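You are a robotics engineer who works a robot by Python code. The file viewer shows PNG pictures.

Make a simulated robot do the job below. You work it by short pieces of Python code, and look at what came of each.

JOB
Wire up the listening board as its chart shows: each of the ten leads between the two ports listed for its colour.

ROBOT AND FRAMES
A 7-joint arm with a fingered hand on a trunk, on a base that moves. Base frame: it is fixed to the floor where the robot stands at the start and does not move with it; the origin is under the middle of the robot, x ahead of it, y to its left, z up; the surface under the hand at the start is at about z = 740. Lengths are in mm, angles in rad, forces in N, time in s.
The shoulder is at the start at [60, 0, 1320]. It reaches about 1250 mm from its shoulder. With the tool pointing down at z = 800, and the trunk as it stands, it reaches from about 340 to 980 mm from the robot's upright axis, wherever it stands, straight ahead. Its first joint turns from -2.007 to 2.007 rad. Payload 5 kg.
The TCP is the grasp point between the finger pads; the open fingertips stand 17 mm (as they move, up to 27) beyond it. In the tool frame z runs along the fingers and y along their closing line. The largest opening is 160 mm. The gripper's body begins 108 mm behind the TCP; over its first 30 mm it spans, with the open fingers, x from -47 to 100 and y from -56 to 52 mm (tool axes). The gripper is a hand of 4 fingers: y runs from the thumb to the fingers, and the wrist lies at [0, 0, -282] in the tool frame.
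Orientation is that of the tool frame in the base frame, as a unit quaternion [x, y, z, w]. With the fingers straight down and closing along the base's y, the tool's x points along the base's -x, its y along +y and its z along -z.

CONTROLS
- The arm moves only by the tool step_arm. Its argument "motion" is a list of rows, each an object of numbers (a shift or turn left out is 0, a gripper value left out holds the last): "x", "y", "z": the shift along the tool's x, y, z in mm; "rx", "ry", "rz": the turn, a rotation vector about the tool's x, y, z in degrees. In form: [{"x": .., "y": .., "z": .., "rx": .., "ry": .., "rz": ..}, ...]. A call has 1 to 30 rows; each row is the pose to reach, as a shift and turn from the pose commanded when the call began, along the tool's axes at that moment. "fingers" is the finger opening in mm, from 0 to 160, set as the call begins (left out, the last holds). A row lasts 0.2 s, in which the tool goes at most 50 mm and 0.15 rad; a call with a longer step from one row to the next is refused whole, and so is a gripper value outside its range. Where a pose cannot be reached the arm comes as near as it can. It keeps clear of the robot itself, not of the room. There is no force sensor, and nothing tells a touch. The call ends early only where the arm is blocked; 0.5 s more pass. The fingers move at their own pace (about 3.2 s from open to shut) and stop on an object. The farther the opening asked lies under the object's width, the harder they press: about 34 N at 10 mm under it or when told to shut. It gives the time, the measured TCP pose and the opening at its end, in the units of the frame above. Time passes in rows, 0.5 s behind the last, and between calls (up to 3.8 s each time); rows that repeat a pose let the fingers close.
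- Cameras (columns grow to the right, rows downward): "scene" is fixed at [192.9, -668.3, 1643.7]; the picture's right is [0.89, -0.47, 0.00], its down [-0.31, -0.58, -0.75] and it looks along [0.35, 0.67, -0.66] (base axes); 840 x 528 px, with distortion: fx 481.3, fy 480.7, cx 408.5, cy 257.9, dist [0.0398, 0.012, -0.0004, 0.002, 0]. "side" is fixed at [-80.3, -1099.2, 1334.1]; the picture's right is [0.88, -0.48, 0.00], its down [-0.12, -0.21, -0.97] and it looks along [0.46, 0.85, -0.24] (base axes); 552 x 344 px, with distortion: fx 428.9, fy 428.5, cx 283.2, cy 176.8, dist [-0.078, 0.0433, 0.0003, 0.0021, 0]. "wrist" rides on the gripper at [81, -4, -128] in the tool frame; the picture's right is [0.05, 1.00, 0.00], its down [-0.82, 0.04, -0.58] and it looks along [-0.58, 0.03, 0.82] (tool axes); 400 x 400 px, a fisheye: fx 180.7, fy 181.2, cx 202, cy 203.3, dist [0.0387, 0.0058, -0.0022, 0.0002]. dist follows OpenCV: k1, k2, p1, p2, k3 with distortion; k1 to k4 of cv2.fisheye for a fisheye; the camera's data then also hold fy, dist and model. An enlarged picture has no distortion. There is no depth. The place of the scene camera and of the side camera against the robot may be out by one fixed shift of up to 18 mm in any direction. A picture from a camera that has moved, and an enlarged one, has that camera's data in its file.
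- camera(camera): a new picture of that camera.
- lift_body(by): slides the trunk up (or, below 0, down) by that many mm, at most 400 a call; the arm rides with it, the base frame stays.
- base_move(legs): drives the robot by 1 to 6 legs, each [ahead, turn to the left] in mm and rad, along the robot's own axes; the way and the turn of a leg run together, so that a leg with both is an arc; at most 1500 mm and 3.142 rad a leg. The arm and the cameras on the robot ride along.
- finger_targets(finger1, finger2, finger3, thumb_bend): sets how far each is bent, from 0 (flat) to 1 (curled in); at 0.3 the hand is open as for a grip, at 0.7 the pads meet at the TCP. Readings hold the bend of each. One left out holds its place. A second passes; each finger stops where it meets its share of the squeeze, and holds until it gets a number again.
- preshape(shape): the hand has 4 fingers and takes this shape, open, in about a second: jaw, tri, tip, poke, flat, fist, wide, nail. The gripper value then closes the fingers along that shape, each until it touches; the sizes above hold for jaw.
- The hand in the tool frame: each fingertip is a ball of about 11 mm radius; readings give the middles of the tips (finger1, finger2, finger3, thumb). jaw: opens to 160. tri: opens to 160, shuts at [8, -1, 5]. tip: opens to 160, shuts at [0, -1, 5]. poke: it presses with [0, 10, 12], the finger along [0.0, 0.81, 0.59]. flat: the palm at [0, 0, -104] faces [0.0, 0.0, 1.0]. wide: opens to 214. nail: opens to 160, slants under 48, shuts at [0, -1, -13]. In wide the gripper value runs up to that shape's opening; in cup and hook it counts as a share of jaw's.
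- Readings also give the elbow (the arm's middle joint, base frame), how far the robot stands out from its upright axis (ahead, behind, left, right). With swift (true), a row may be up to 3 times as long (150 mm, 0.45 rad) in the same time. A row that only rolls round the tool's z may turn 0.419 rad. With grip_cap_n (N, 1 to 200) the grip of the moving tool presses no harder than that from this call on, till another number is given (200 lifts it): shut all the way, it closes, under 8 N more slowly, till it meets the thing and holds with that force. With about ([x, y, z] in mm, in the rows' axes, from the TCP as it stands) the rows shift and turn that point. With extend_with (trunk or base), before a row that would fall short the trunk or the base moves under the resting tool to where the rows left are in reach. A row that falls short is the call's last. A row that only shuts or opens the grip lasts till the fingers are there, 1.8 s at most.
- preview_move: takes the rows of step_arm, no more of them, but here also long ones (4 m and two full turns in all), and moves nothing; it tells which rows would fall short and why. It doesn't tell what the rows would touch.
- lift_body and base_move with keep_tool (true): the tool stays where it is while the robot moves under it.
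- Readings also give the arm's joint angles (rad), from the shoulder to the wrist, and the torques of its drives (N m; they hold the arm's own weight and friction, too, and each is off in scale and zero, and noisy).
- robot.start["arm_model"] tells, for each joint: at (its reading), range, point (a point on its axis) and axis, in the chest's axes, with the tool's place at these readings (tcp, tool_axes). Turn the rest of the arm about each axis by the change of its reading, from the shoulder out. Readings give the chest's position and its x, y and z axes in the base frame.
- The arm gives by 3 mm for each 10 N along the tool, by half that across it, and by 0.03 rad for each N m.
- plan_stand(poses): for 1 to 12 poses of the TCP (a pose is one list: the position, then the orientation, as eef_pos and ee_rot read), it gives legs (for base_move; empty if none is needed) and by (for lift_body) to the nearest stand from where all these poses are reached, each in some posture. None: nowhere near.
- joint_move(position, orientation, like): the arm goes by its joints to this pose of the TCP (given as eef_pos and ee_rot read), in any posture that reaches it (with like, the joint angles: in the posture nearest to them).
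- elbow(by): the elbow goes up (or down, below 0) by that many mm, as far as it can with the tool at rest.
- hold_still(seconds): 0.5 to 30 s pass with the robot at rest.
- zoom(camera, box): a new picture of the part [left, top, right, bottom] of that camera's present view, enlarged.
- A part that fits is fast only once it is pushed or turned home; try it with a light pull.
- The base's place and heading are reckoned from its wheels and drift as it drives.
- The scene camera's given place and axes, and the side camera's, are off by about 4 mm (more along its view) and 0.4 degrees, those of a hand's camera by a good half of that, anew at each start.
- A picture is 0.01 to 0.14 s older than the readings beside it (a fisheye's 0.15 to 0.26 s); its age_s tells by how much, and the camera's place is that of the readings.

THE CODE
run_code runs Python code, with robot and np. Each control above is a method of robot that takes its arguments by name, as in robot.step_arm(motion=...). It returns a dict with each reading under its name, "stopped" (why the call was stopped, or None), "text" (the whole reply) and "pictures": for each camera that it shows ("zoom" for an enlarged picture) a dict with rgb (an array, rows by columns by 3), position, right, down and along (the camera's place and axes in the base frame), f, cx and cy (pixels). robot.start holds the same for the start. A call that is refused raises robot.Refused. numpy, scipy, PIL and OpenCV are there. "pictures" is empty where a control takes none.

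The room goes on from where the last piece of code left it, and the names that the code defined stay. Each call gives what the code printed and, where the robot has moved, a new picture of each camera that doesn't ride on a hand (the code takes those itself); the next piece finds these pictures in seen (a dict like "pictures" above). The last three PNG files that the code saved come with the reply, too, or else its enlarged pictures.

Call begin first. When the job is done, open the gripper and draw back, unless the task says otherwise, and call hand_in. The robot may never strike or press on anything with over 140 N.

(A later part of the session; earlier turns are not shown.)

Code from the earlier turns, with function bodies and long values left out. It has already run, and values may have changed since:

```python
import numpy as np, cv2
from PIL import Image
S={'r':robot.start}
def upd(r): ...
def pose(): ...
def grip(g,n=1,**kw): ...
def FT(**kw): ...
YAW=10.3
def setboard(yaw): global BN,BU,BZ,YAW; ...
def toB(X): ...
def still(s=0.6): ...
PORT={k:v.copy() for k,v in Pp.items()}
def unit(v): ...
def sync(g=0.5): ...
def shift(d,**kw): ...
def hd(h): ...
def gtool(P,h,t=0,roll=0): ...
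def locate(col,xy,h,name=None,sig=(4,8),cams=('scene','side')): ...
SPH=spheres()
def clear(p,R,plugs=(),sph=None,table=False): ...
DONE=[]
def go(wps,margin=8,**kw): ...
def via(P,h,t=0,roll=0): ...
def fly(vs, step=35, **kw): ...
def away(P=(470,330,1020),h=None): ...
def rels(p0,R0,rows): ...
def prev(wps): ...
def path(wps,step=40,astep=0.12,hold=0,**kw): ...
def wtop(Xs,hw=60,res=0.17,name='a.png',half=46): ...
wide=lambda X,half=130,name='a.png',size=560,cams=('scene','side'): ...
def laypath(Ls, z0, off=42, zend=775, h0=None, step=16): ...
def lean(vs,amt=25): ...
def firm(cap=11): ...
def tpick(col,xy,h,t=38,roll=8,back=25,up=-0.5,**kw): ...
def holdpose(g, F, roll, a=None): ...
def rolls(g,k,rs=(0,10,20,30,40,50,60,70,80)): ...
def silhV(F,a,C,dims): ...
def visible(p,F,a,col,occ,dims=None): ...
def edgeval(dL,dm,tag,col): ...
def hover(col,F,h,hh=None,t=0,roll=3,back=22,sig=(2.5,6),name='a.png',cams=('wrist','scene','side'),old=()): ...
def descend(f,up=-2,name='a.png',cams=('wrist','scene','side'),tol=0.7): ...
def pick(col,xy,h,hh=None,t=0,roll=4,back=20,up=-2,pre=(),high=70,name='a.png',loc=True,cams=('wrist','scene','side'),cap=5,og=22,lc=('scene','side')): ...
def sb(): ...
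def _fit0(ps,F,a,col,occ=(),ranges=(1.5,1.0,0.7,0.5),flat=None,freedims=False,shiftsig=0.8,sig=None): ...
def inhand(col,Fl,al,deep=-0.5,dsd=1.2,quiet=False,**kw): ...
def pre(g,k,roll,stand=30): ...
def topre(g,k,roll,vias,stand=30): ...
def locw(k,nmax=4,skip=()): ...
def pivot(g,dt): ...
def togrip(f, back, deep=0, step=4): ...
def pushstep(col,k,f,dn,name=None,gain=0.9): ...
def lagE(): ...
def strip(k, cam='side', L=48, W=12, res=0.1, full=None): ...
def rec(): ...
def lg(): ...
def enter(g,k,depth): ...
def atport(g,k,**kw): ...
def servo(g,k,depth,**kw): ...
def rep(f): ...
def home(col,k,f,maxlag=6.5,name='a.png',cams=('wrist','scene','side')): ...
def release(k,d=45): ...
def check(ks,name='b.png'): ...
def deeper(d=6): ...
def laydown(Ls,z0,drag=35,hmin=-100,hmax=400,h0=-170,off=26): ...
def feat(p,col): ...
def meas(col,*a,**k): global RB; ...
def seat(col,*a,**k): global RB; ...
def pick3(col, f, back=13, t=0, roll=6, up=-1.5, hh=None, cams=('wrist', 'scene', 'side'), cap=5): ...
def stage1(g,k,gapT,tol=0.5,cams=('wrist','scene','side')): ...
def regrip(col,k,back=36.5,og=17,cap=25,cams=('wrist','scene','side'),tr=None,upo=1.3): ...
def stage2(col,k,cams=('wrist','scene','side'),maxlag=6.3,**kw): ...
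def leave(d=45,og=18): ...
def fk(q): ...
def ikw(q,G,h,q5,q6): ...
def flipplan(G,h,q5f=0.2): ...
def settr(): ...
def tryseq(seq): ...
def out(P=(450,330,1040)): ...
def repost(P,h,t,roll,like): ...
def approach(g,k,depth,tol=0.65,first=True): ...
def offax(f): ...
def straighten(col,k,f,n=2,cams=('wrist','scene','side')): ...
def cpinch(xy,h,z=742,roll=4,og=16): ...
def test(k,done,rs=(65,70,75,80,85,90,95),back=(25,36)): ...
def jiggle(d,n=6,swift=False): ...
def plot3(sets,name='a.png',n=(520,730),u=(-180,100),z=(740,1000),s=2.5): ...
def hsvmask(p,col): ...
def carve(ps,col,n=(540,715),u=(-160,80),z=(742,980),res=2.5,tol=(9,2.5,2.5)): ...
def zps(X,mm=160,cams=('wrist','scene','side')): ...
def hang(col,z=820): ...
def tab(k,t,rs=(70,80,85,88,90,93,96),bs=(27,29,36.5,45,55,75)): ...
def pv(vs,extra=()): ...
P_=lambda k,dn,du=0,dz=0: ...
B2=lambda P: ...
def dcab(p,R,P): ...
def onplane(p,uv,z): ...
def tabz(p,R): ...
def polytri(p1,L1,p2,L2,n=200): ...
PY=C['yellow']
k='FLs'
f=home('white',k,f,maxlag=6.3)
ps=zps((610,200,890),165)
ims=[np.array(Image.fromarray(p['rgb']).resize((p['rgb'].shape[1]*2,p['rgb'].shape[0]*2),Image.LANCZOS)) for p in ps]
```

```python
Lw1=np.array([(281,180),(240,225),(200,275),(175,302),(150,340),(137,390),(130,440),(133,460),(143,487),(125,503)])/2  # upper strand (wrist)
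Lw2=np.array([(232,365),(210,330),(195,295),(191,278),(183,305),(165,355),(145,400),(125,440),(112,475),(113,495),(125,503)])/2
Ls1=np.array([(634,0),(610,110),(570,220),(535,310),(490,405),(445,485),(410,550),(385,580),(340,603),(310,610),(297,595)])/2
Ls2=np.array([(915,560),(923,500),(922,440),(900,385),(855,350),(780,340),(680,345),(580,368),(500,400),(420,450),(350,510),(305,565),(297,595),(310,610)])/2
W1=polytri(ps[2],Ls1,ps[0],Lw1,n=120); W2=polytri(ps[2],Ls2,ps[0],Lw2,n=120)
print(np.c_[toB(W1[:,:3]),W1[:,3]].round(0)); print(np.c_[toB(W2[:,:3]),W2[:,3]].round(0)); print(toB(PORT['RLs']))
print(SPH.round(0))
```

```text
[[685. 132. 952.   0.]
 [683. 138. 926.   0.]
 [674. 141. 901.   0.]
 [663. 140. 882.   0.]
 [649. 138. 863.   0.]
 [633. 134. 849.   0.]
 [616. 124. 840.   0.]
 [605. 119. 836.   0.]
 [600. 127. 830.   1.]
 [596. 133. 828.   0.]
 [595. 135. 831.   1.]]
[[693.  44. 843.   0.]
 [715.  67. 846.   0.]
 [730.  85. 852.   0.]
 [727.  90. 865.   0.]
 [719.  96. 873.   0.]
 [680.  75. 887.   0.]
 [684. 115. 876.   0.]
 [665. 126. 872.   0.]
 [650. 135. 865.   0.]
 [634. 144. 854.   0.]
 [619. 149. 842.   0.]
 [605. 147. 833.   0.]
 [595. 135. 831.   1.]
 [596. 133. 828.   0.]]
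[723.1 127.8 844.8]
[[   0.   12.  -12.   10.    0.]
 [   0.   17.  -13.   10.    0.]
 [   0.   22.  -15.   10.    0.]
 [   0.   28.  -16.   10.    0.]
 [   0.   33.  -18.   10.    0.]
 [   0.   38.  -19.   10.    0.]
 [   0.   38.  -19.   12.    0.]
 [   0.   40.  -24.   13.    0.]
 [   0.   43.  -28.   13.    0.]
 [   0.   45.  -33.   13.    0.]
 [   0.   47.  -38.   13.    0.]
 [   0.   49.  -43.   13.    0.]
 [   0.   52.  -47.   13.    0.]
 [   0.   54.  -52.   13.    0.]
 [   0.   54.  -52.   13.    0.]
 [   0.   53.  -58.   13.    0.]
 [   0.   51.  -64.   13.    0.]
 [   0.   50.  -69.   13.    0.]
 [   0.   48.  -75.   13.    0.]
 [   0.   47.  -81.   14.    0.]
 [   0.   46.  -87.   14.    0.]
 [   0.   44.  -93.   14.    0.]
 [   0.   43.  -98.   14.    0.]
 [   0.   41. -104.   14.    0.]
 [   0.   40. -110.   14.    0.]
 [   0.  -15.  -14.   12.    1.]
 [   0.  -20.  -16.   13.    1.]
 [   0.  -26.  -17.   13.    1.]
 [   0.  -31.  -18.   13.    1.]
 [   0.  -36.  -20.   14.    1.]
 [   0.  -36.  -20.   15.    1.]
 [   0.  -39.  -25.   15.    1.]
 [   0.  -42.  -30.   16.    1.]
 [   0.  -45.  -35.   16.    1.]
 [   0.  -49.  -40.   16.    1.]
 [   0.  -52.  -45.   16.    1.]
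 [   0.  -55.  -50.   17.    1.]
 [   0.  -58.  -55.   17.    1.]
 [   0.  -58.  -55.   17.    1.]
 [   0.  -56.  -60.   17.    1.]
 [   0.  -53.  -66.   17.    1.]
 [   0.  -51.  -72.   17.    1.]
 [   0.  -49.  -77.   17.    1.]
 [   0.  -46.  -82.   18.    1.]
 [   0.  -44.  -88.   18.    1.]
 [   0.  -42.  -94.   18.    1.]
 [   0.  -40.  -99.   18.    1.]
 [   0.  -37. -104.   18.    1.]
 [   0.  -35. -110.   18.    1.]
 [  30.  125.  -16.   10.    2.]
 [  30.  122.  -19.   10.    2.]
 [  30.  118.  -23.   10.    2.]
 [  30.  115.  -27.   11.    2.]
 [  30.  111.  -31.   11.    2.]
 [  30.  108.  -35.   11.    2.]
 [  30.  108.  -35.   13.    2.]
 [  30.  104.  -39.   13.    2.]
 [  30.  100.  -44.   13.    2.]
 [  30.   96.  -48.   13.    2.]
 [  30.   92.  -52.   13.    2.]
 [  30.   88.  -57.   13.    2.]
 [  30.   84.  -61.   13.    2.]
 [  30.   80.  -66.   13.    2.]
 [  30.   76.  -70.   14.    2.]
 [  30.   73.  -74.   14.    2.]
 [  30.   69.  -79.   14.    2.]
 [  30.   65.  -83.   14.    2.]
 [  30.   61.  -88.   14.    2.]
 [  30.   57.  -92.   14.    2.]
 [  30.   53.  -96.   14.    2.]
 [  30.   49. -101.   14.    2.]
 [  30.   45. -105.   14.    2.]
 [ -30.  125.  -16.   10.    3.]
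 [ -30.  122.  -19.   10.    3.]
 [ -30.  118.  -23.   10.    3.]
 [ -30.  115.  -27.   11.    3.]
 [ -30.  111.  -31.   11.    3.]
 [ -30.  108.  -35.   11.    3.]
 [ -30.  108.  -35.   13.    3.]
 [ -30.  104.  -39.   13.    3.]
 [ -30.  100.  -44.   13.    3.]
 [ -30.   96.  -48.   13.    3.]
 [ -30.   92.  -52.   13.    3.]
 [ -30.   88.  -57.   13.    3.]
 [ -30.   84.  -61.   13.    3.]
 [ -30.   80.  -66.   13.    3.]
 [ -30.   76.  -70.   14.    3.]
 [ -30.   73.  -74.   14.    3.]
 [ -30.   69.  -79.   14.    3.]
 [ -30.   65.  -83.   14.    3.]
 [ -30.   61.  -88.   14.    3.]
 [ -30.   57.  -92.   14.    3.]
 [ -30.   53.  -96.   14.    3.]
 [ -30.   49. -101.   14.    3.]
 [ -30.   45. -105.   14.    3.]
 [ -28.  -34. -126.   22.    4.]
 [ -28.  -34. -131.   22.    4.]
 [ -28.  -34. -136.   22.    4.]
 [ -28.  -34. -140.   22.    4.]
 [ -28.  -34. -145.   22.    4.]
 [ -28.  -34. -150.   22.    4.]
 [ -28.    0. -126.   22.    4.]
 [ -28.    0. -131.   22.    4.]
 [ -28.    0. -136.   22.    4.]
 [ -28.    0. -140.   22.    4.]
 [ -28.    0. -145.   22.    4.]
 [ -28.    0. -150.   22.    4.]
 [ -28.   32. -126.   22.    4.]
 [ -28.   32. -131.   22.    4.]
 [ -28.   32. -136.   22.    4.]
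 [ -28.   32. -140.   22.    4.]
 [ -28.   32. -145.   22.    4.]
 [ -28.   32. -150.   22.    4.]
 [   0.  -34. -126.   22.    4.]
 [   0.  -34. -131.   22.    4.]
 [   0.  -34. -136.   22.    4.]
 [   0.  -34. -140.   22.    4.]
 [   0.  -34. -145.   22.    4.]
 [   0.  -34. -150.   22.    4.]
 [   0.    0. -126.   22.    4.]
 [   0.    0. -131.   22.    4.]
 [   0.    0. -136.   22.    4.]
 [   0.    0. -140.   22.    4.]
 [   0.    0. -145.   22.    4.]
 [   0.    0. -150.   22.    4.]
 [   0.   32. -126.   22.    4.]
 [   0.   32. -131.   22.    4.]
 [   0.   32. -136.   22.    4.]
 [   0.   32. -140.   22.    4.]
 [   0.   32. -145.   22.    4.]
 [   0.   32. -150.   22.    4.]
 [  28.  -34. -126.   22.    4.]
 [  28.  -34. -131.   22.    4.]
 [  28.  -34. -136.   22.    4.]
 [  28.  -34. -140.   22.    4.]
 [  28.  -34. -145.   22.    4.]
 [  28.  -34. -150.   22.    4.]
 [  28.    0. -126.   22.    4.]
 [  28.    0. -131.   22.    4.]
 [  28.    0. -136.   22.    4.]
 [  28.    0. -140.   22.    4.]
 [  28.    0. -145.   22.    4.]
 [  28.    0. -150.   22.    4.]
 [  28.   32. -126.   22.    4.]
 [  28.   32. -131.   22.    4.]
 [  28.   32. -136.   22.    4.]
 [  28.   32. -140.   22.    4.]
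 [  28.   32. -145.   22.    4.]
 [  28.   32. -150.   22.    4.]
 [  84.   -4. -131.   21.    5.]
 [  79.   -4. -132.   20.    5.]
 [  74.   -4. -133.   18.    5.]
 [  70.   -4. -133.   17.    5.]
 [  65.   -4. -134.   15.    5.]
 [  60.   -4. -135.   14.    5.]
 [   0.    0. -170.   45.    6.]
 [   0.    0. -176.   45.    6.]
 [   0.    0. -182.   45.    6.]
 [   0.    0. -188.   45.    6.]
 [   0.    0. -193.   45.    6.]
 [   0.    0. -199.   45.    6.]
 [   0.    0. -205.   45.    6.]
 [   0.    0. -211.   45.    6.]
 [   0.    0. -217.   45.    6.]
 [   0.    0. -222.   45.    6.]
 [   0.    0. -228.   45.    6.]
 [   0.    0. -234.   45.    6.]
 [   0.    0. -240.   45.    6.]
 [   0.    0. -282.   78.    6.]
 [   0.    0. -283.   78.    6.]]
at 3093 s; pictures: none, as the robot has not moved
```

```python
f=locate('green',(337,-89),-92.6,name='b.png'); print(f['F'],f['h'],f['q'])
G=f['F']-hd(f['h'])*21
k='RLs'; tab(k,38,rs=(65,70,75,80,85,88))
vp=[via((400,200,1020),-30,25,9),via((360,20,900),-80,39,9),via(G+[0,35,60],f['h'],39,9)]
for v in vp: p,R=gtool(*v); print('yel',dcab(p,R,PY))
print(pv(vp+[via(G,f['h'],39,9)]))
vs=[via((360,-20,800),-80,38,12),via((380,90,830),-50,38,28),via((420,220,850),-15,38,55),via((520,290,850),YAW,38,75),via(PORT[k]-BN*68+BU*60,YAW,38,78),via(PORT[k]-BN*68,YAW,38,78),via(PORT[k]-BN*34,YAW,38,78)]
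print(pv(vp+[via(G,f['h'],39,9)]+vs))
for v in vs: print('%.0f %s'%clear(*gtool(*v),DONE,table=True), np.linalg.norm(v[0]-(PORT['aRL']-BN*40)))
```

```text
[338.9 -89.5 746.1] -92.63145710401007 ['65/78', '53/72']
65 ['2 f1', '4 f1', '11 f1', '20 f1', '30 f1', '34 f1']
70 ['2 f1', '4 f1', '11 f1', '20 f1', '25 f1', '28 f1']
75 ['2 f1', '4 f1', '11 f1', '20 f1', '21 f1', '24 f1']
80 ['2 f1', '4 f1', '11 f1', '20 f1', '22 f1', '24 f1']
85 ['2 f1', '4 f1', '11 f1', '20 f1', '26 f1', '29 f1']
88 ['2 f1', '4 f1', '11 f1', '20 f1', '30 f1', '32 thumb']
yel 184 f1
yel 101 thumb
yel 103 palm
every row is in reach
would fall short: row 11 (row 11: the arm would meet the robot's body; short by 58.0 mm and 0.035 rad; another posture of the arm reaches the last pose; with extend_with the robot looks for a place from which the rows are in reach)
52 thumb 343.29235003418955
71 thumb 294.97857993645385
70 thumb 275.8262979418074
49 thumb 235.11180783806162
41 thumb 191.9397281099733
23 f1 132.8809142427787
9 f1 130.0142760181426
at 3093 s; pictures: scene, side, b.png
```

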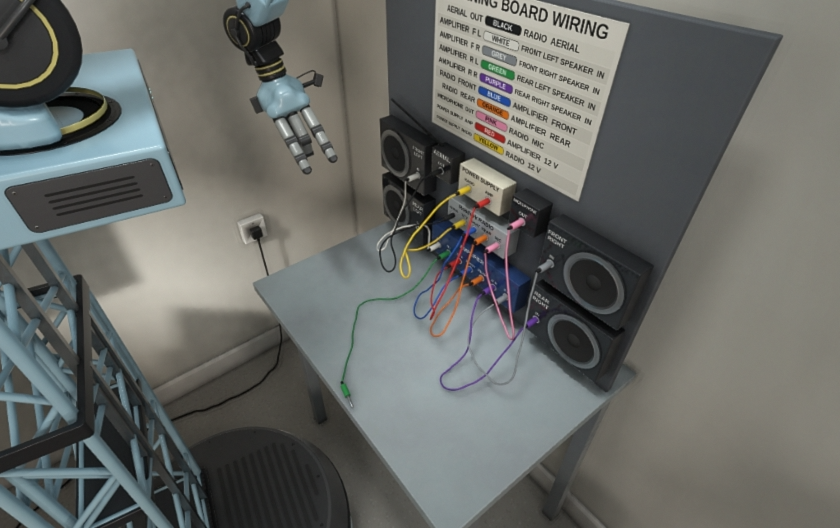

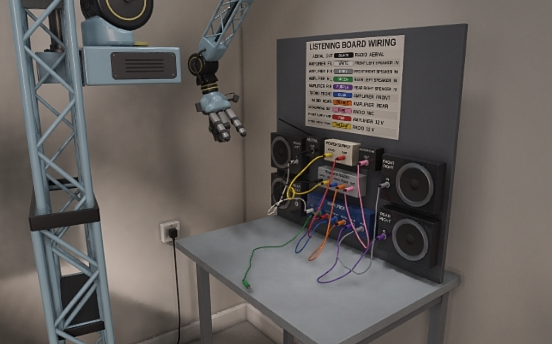

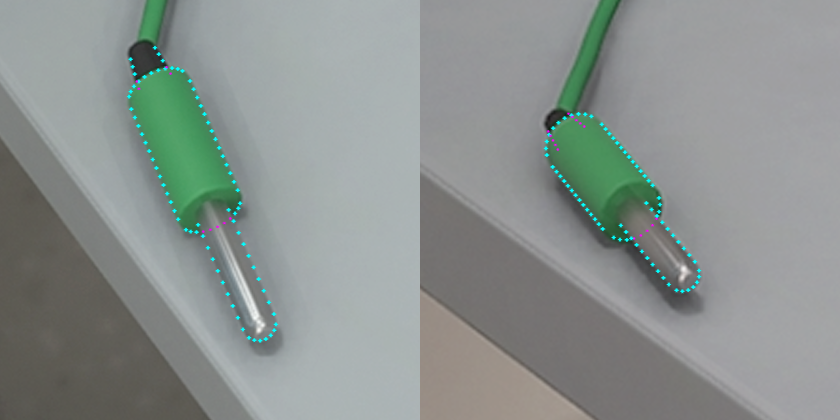

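```python
print(S['r'].get('chest position', [kk for kk in S['r'] if 'chest' in kk]))
upd(robot.lift_body(by=-50,keep_tool=True)); S['cmd']=pose(); still(); sync(1)
print(pv(vp+[via(G,f['h'],39,9)]+vs)); print(S['r']['joint angles'])
```

```text
[0.3, 0.0, 1499.3]
every row is in reach
[-0.145, 0.967, 0.86, 2.19, 1.698, -0.93, 0.483]
at 3095 s; pictures: scene, side
```

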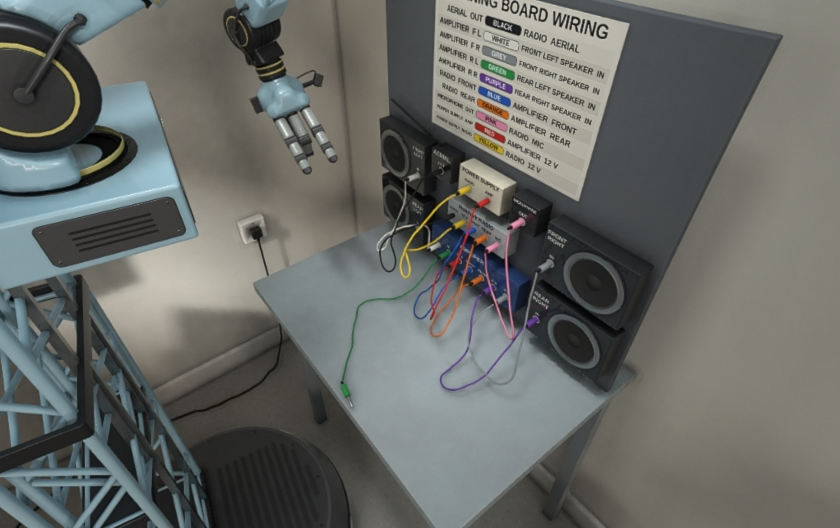

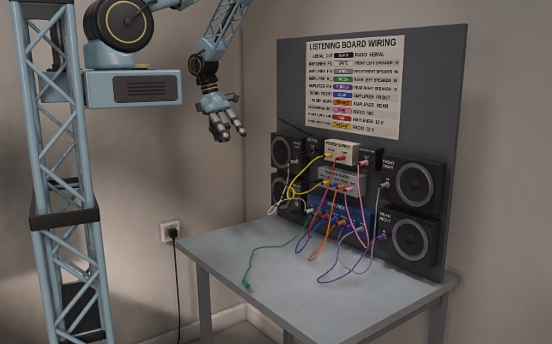

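```python
g=tpick('green',f['F'][:2],f['h'],back=21,roll=9,t=39,high=45,og=22,pre=vp)
print(S['r']['joint angles'],S['r']['elbow'])
```

```text
green F [338.9 -89.6 746.1] h -92.5 e -0.0 q ['61/78', '61/72'] sh [] sd [0.1 0.2 0.1 0.2 0.2]
green F [338.9 -89.5 746.1] h -92.5 e -0.0 q ['73/85', '61/78', '57/72'] sh [-0.6  0.9 -0.3] sd [0.1 0.2 0.1 0.1 0.2]
descend  [ 0.3 -1.  -0.3] 81/85 [-0.4 -0.7  0.9] 75/81 [-0.1  0.3 -0.5] 73/85
t 3109.6 [0.09, 0.74, 0.08, 0.59] [[117, -9], [11, -11], [118, -9], [-17, -14]]
inhand: back 22.8 deep 0.3 lat -1.0 tilt 38.9 yaw 0.1 q 53/57 48/51 35/53 F [339.6 -91.5 756.5]
t 3112.7 [0.01, 0.74, 0.01, 0.59] [[126, -16], [11, -11], [125, -16], [-17, -14]]
inhand: back 22.8 deep 0.4 lat -0.9 tilt 39.2 yaw 0.2 q 51/57 46/50 40/51 F [339.5 -91.4 756.4]
[0.052, 1.62, 0.262, 2.021, 1.347, -0.981, 1.99] [555.8, -14.8, 1383.0]
at 3113 s; pictures: scene, side, a.png
```

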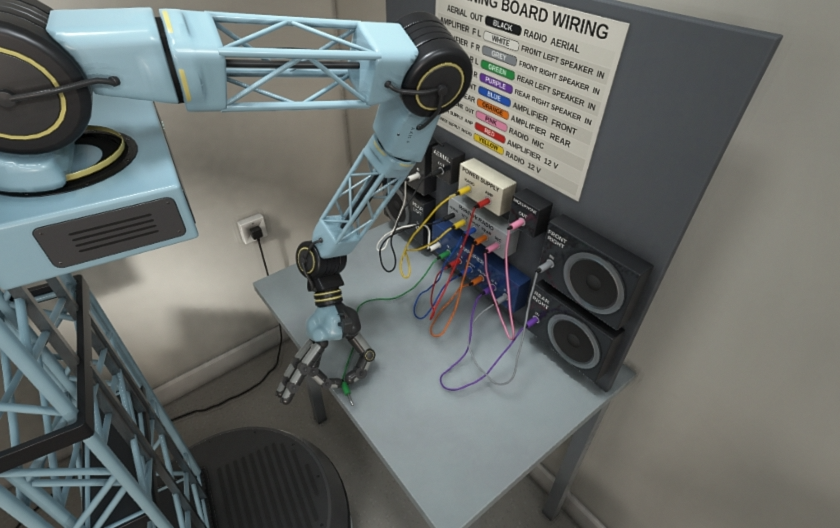

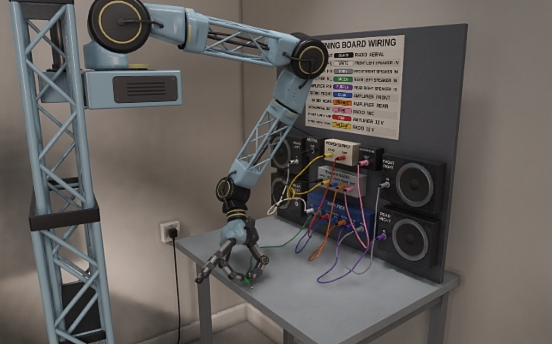

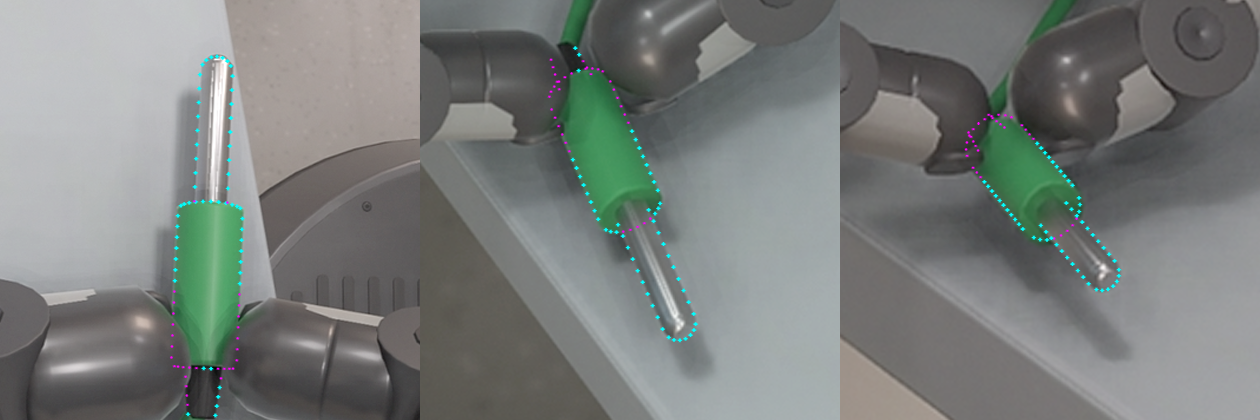

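```python
g['col']='green'; T=g['tilt']
vs=[via((350,-20,800),-80,T,12),via((370,90,830),-50,T,28),via((410,220,850),-15,T,55),via((510,300,850),YAW,T,75)]
fly(vs,step=20); still(); sync(1); print(S['r']['joint angles'],S['r']['elbow'])
wide((580,220,840),half=170,size=620,name='a.png',cams=('wrist','scene','side'))
```

```text
[-0.826, 1.695, 0.298, 1.497, 1.496, -1.67, 0.201] [382.0, 371.1, 1347.7]
at 3120 s; pictures: scene, side, a.png
```

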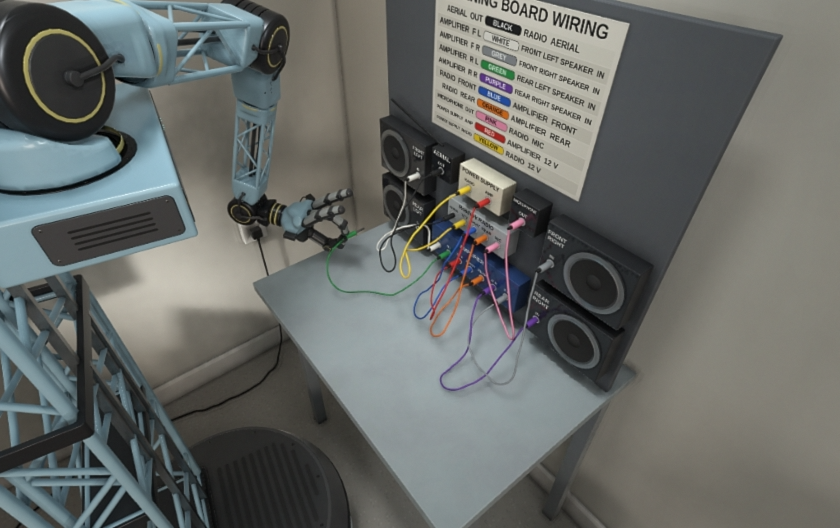

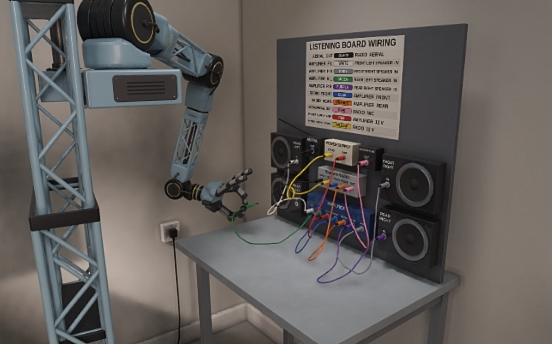

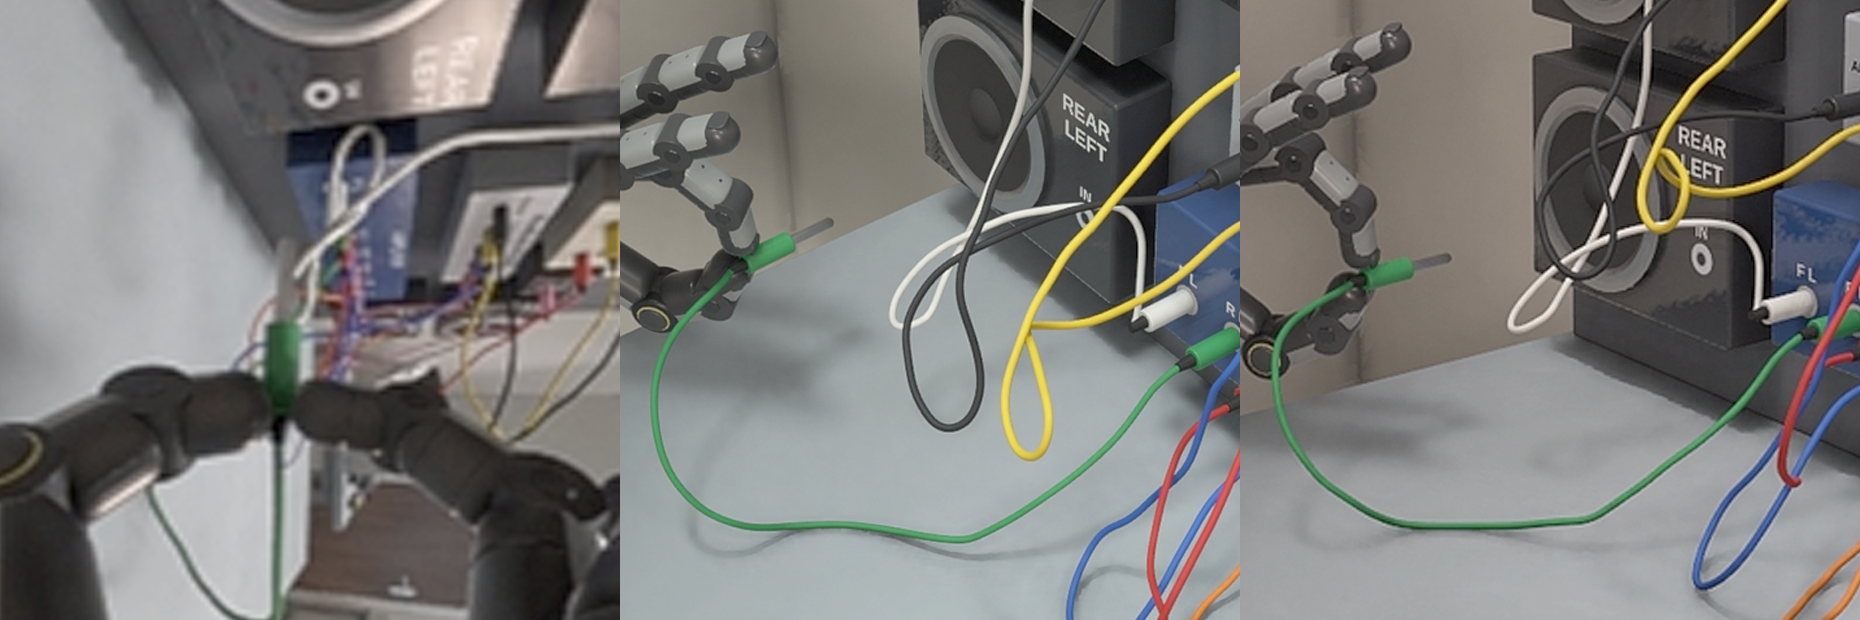

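```python
p,R=pre(g,k,80,15)
print(prev([(p+BU*60-BN*25,R),(p+BU*50,R),(p,R),(p+BN*34,R)])[:300])
go([(p+BU*62-BN*25,R),(p+BU*50,R)],step=15); go([(p,R)],step=6); S['tr']=(T,80); S['h']=YAW; still(); sync(1)
wide(PORT[k]-BN*50+[0,0,45],half=110,size=620,name='b.png',cams=('wrist','scene','side'))
g=atport(g,k,sig=(1.5,6)); print(S['r']['joint angles'],S['r']['elbow'])
```

```text
every row is in reach
tip [-15.5  -0.6   0.3] front [-45.1  -1.6   0.1] dir u 2.0 z 0.3 | back 23.3 deep -1.4 lat -0.8 tilt 37.0 yaw 0.2 q 52/58 28/63 35/61 ['RLs', 0.01]
[-0.712, 1.709, 0.169, 1.415, 1.401, -1.595, 0.065] [426.3, 326.1, 1339.9]
at 3125 s; pictures: scene, side, b.png, a.png
```

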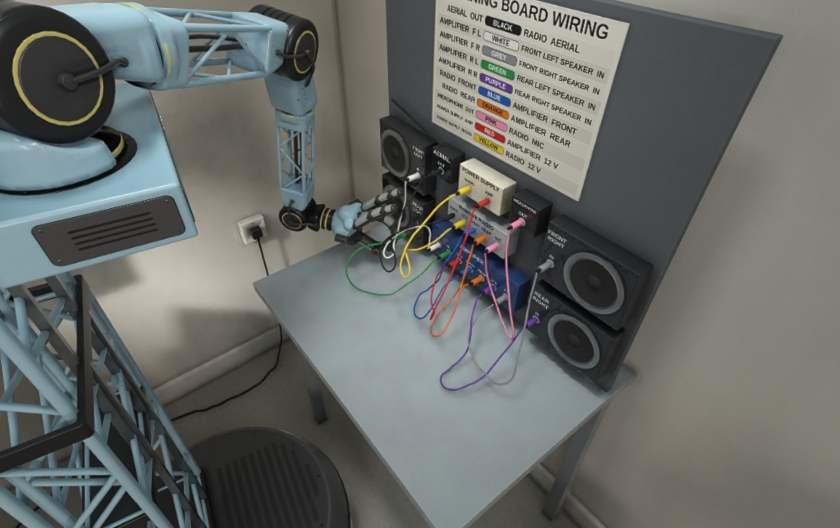

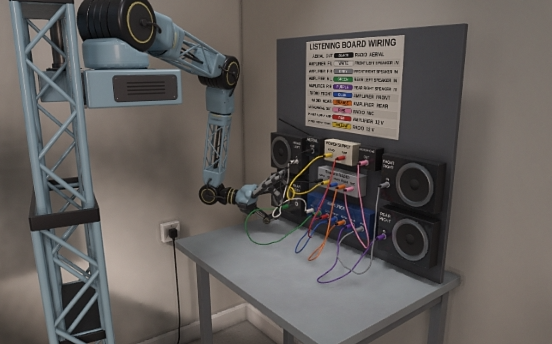

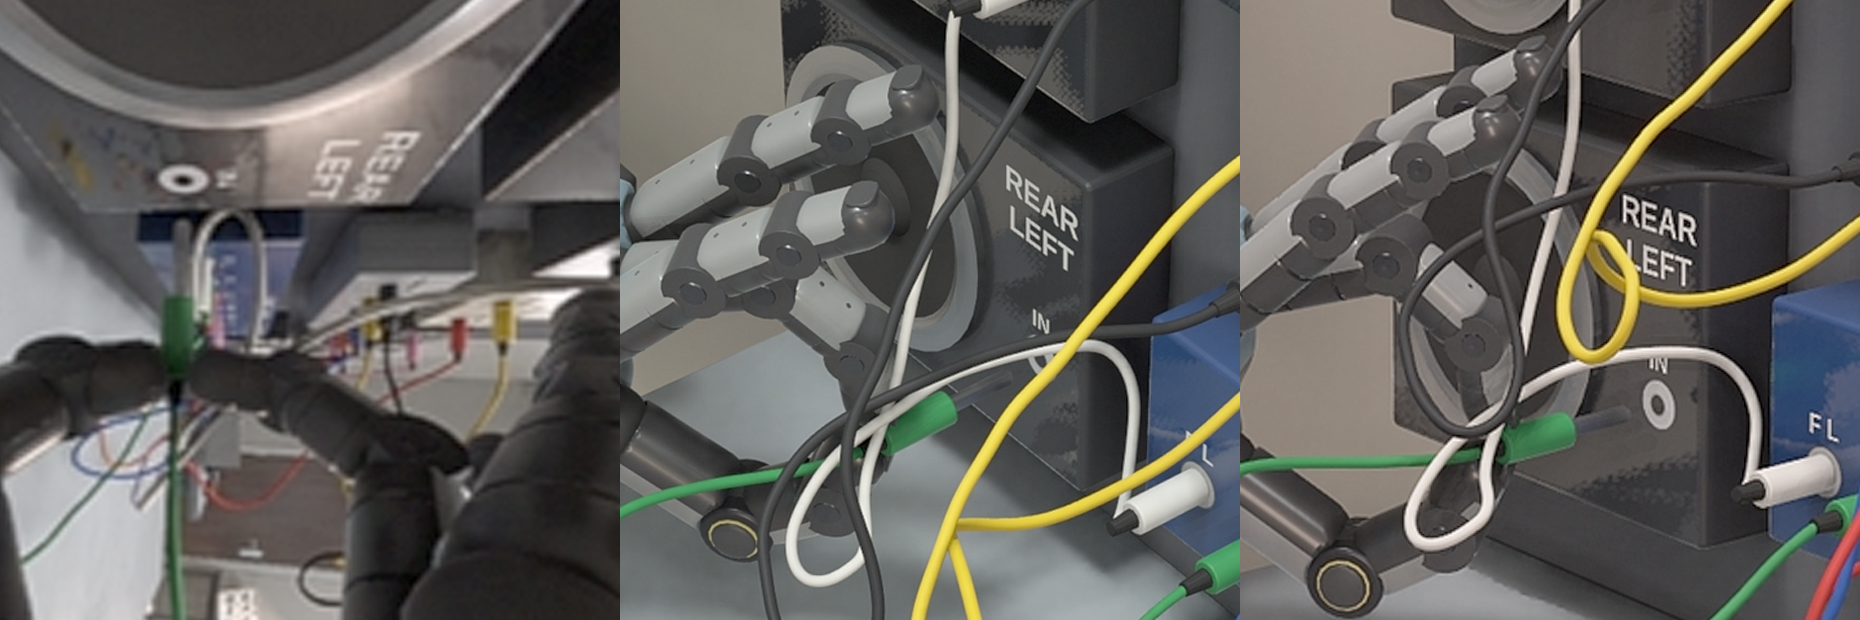

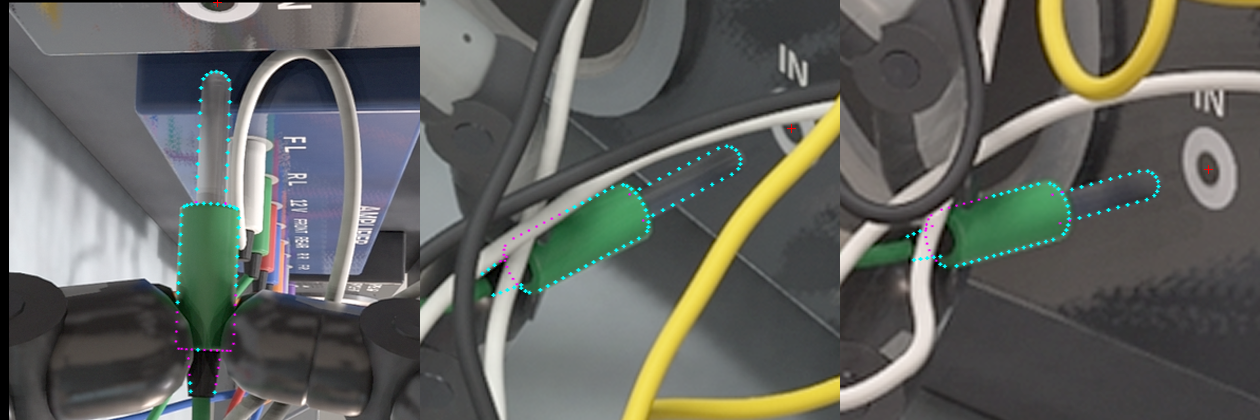

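```python
f=stage1(g,k,12)
wide(PORT[k]-BN*40+[0,0,70],half=120,size=620,name='b.png',cams=('wrist','scene','side'))
```

```text
tip [-3.3  0.3  0.7] front [-33.   -0.    0.5] dir u 0.6 z 0.4 | back 23.2 deep -1.5 lat -0.8 tilt 37.0 yaw 0.3 q 53/57 34/59 46/64 []
tip [-2.2 -0.2 -0.9] front [-31.9  -0.2  -0.8] dir u -0.1 z -0.3 | back 23.2 deep -1.3 lat -0.8 tilt 37.1 yaw 0.3 q 51/58 39/59 43/66 []
tip [-2.5 -0.3 -0.3] front [-32.2  -0.4  -0.2] dir u 0.3 z -0.3 | back 23.2 deep -1.4 lat -0.8 tilt 36.8 yaw 0.3 q 54/57 39/61 39/65 []
tip [ 3.  -0.7  0.8] front [-26.7  -0.2   1.2] dir u -1.0 z -0.8 | back 23.1 deep -1.3 lat -0.8 tilt 38.0 yaw -0.0 q 45/48 37/54 35/56 []
lag [-0.3  0.  -0.7]
tip [ 9.6 -0.1 -0.2] front [-20.1  -0.2   0.1] dir u 0.2 z -0.6 | back 23.2 deep -1.2 lat -0.8 tilt 36.9 yaw -0.1 q 42/43 40/54 30/52 []
seat: gap0 21.2 front [-20.4  -0.5   0.5] dir 0.5 -0.2 41/43 42/53 28/52 grip [-43.6   0.6   1.5]
seat: gap0 18.0 front [-17.6  -0.3   0.5] dir 0.3 -0.8 43/45 38/55 27/53 grip [-40.9   1.3   1.7]
   back 23.2 lag [-0.4  0.8  0.3] dT [ 1.1 -3.3 -0.3 -0.8 -0.8 -0.   0.1]
seat: gap0 15.0 front [-14.8  -0.5   0.2] dir 0.6 -0.4 41/44 35/52 24/50 grip [-37.9   0.4   1.2]
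   back 23.1 lag [-0.3 -0.2 -0.3] dT [ 0.9 -2.9 -1.5 -0.8 -0.8  0.   0.2]
seat: gap0 11.8 front [-11.6   0.1   0.3] dir 1.7 -0.9 40/42 33/51 25/48 grip [-34.8   0.8   1.6]
   back 23.2 lag [ 0.2 -0.1 -0.4] dT [ 1.6 -3.2 -1.5 -0.8 -0.8 -0.1  0. ]
at 3138 s; pictures: scene, side, a.png, b.png
```

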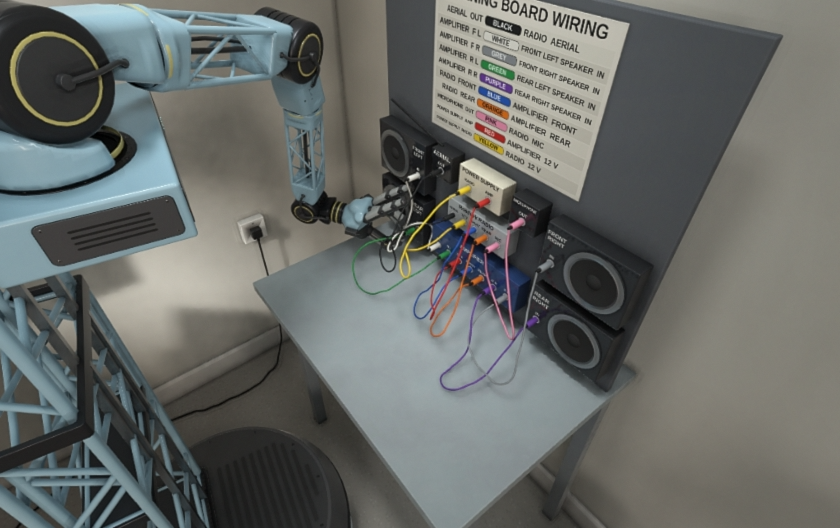

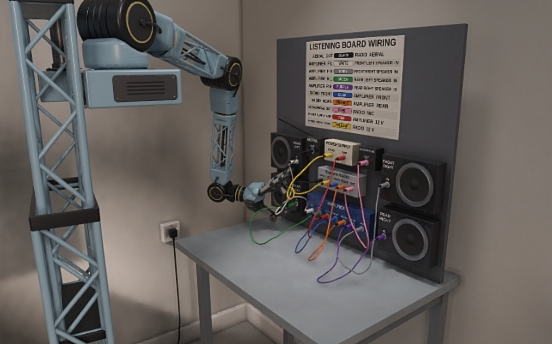

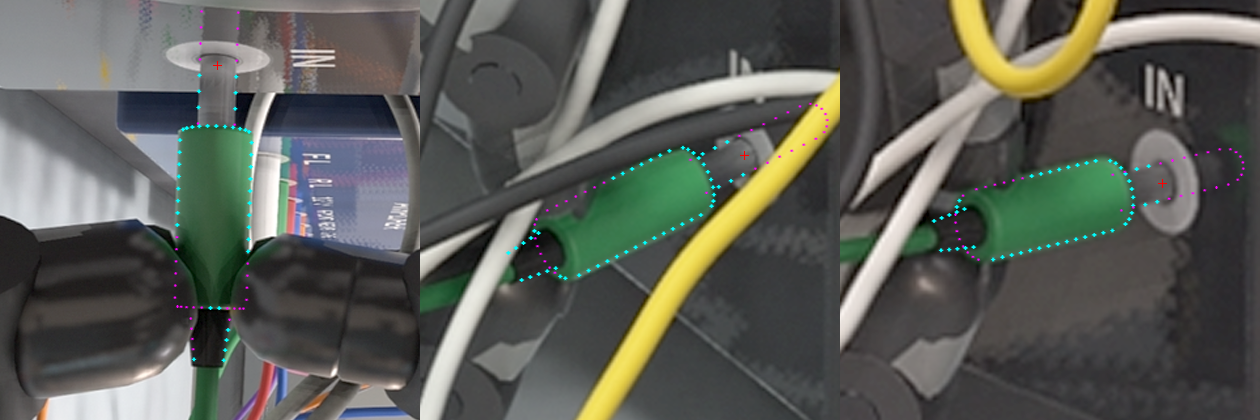

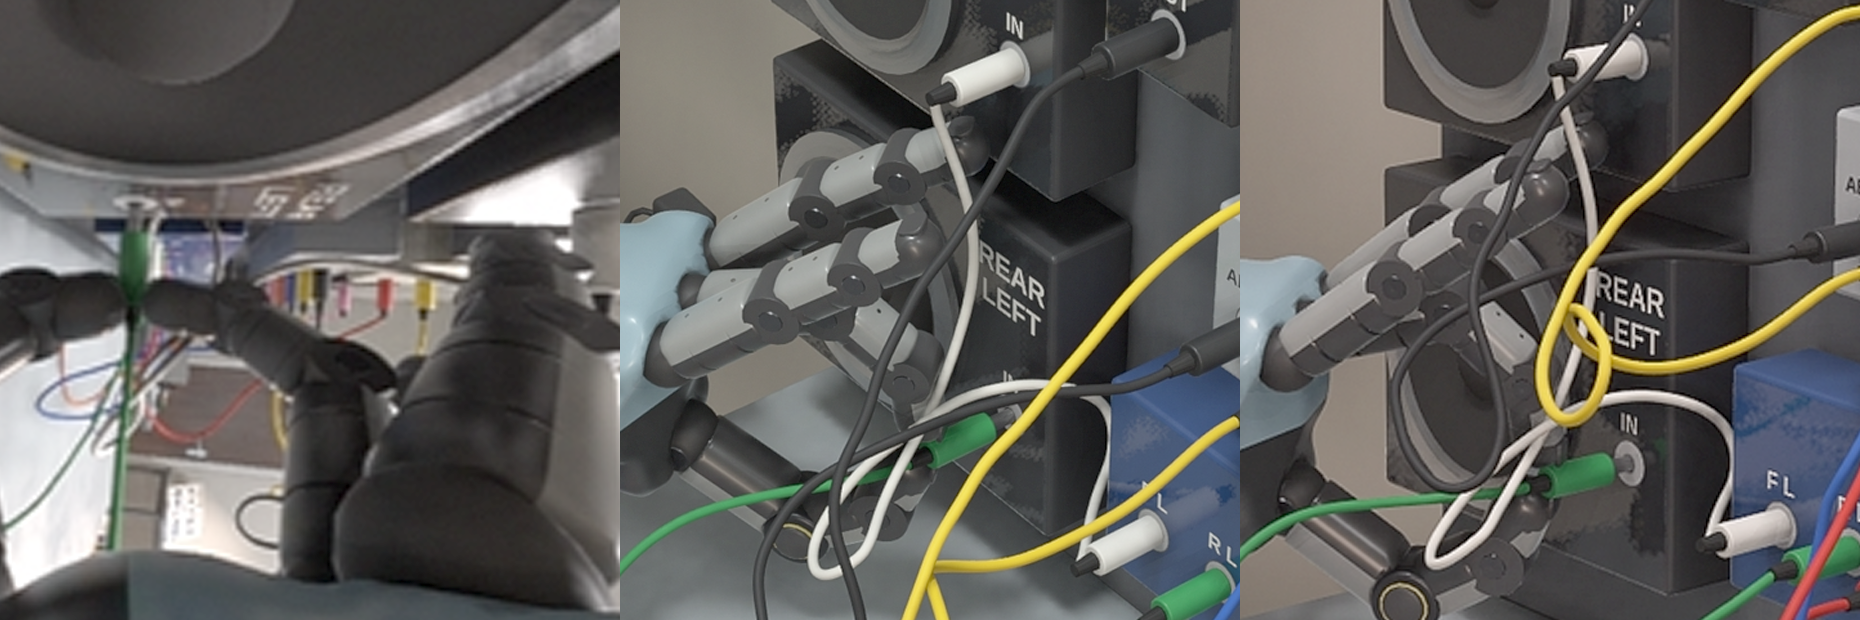

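```python
S['gap']=12
f=regrip('green',k)
```

```text
seat: gap0 12.0 front [-11.7  -0.3   0.4] dir 0.5 -0.5 44/65 40/58 31/57 grip [-34.4   1.6   2. ]
seat: gap0 11.5 front [-11.5   0.2   0.2] dir 0.8 -0.7 45/63 38/54 34/59 grip [-47.3  -0.9  -0.7]
seat: gap0 11.8 front [-11.6  -0.1   0.2] dir 0.2 -0.8 43/63 33/55 29/59 grip [-47.3  -0.9   0.2]
seat: gap0 12.0 front [-11.6  -0.4   0.1] dir 0.9 -0.4 39/48 30/51 31/50 grip [-48.2  -0.7   0.3]
   back 36.6 lag [-0.3  0.4 -0.6] dT [ 0.6 -0.7 -0.6  0.1 -0.5 -0.2  0. ]
at 3147 s; pictures: scene, side, a.png
```

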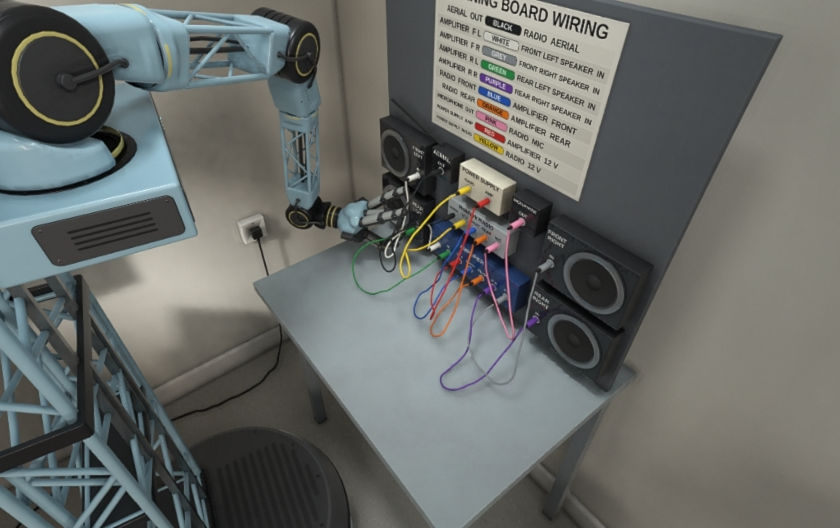

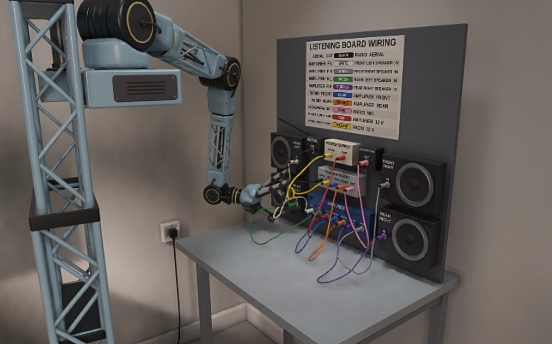

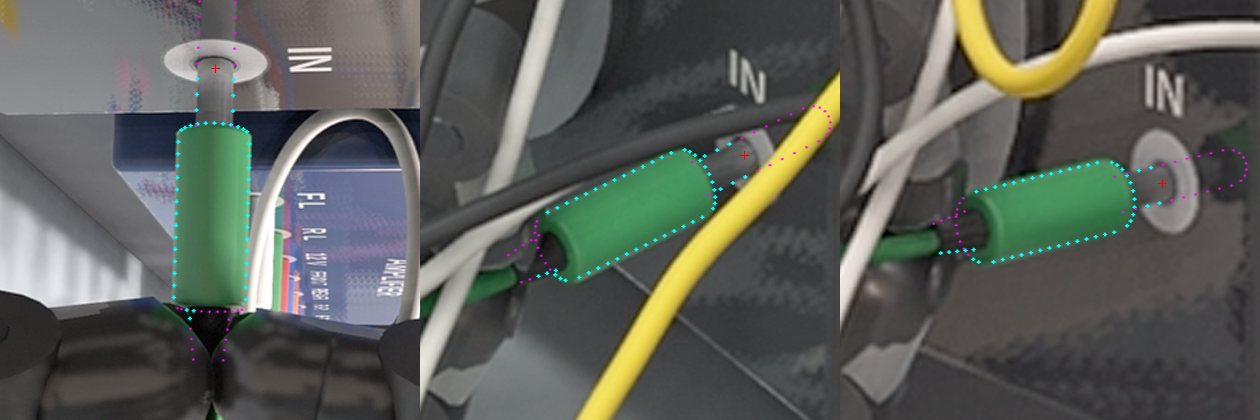

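```python
f=straighten('green',k,f); f=home('green',k,f,maxlag=6.3); print(clear(*f['hand'],DONE))
```

```text
seat: gap0 9.8 front [-10.3   0.3   0.2] dir 0.5 -0.7 35/44 29/50 30/49 grip [-46.7   0.2   0.5]
   back 36.4 lag [-3.   0.2  0.3] dT [ 1.8 -5.9 -2.8 -1.7 -1.7 -0.1  0.1]
seat: gap0 10.2 front [-9.9 -0.2  0.4] dir 0.3 -1.0 34/43 33/51 32/50 grip [-46.5   0.2   1. ]
   back 36.6 lag [-6.2  0.9  1.3] dT [ 3.7 -6.8 -4.3 -4.1 -2.5 -0.5  0. ]
seat: gap0 4.8 front [-4.8  0.3 -0. ] dir 1.9 -0.2 30/41 26/46 30/47 grip [-41.2   0.1   0.1]
   back 36.4 lag [-4.4  0.   0.1] dT [ 1.6 -5.9 -3.8 -3.6 -2.2 -0.1  0. ]
seat: gap0 2.0 front [-2.1  0.1 -0.1] dir 1.7 0.1 27/40 23/46 32/47 grip [-38.7   0.7  -0.1]
   back 36.6 lag [-3.2  0.2 -0.2] dT [ 0.6 -4.9 -2.4 -3.6 -2.   0.1 -0. ]
seat: gap0 1.5 front [-1.1 -0.1  0.2] dir 1.3 -0.2 27/41 20/46 29/48 grip [-37.7   0.6   0.4]
   back 36.6 lag [-5.5  0.   0.6] dT [ 1.4 -5.5 -2.4 -2.9 -2.   0.1  0. ]
seat: gap0 1.0 front [ 0.7  0.3 -0.2] dir 1.6 0.4 12/26 16/34 21/34 grip [-36.1  -0.4  -0.7]
   back 36.7 lag [-4.6 -0.4 -0.9] dT [ 1.3 -5.9 -2.4 -4.3 -2.6  0.4  0. ]
seat: gap0 1.0 front [ 0.7  0.2 -0.2] dir 0.8 0.5 14/25 16/34 19/34 grip [-36.2  -0.2  -0.6]
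   back 36.9 lag [-6.7 -0.1 -0.8] dT [ 1.7 -9.7 -4.8 -5.9 -3.8  0.1  0. ]
(np.float64(11.677900701861631), 'f1')
at 3157 s; pictures: scene, side, a.png, b.png
```

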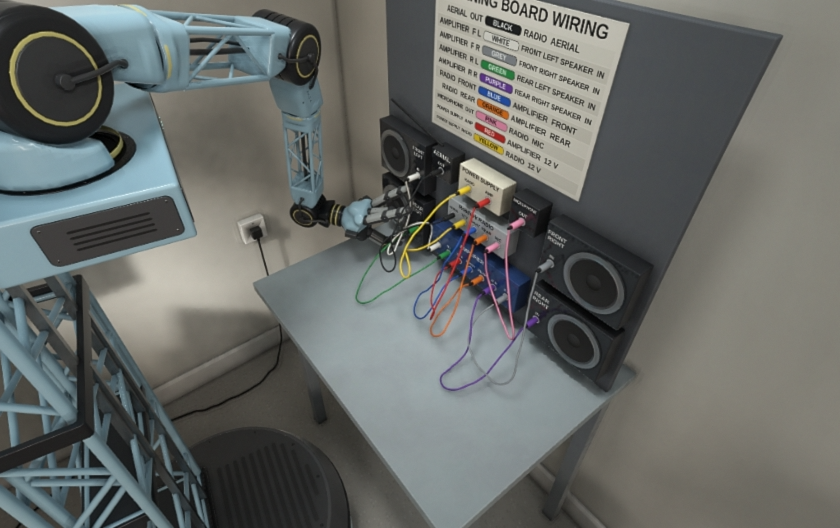

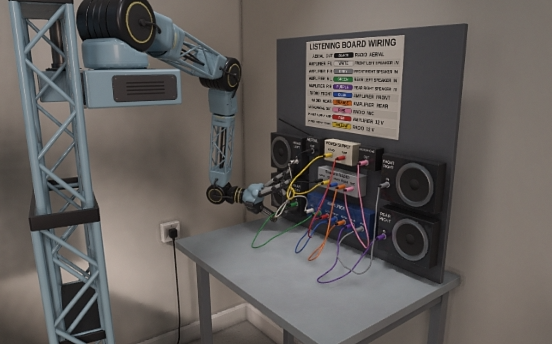

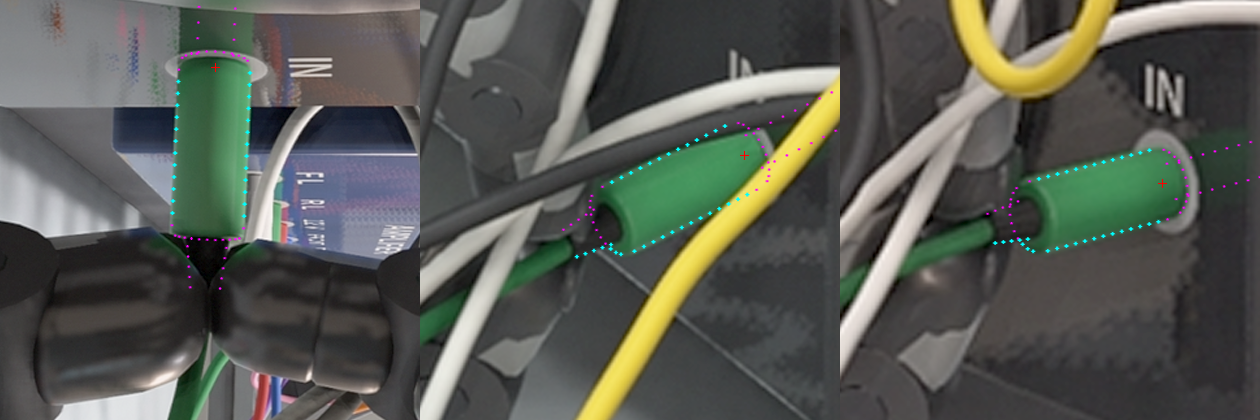

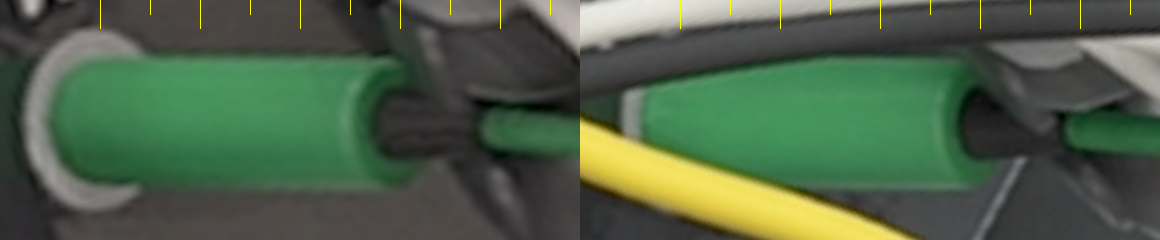

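```python
S['gap']=None
l=lg()-S['l0']; shift(BN*min(0,l[0]+2.0),step=2); grip(0,1,grip_cap_n=3); grip(16,1,grip_cap_n=200); shift(-BN*2,step=2)
if k not in DONE: DONE.append(k)
grip(18,1,grip_cap_n=200); FT(finger1=0,finger3=0)
p,R=S['cmd']; z=R.apply([0,0,1]); v=unit(-z+BN*(z@BN))
shift(v*18-BN*6,step=6); p,R=S['cmd']
W=[(p+BU*30-BN*10+BZ*3,R),(p+BU*70-BN*35+BZ*15,R)]
print([clear(*w,DONE,table=True) for w in W]); go(W,step=10,margin=4); still(); sync(1)
wide(PORT[k]-BN*60+[0,0,50],half=150,size=620,name='a.png',cams=('wrist','scene','side'))
```

```text
[(np.float64(27.116721944071514), 'f1'), (np.float64(52.11672194407129), 'f1')]
at 3165 s; pictures: scene, side, a.png
```

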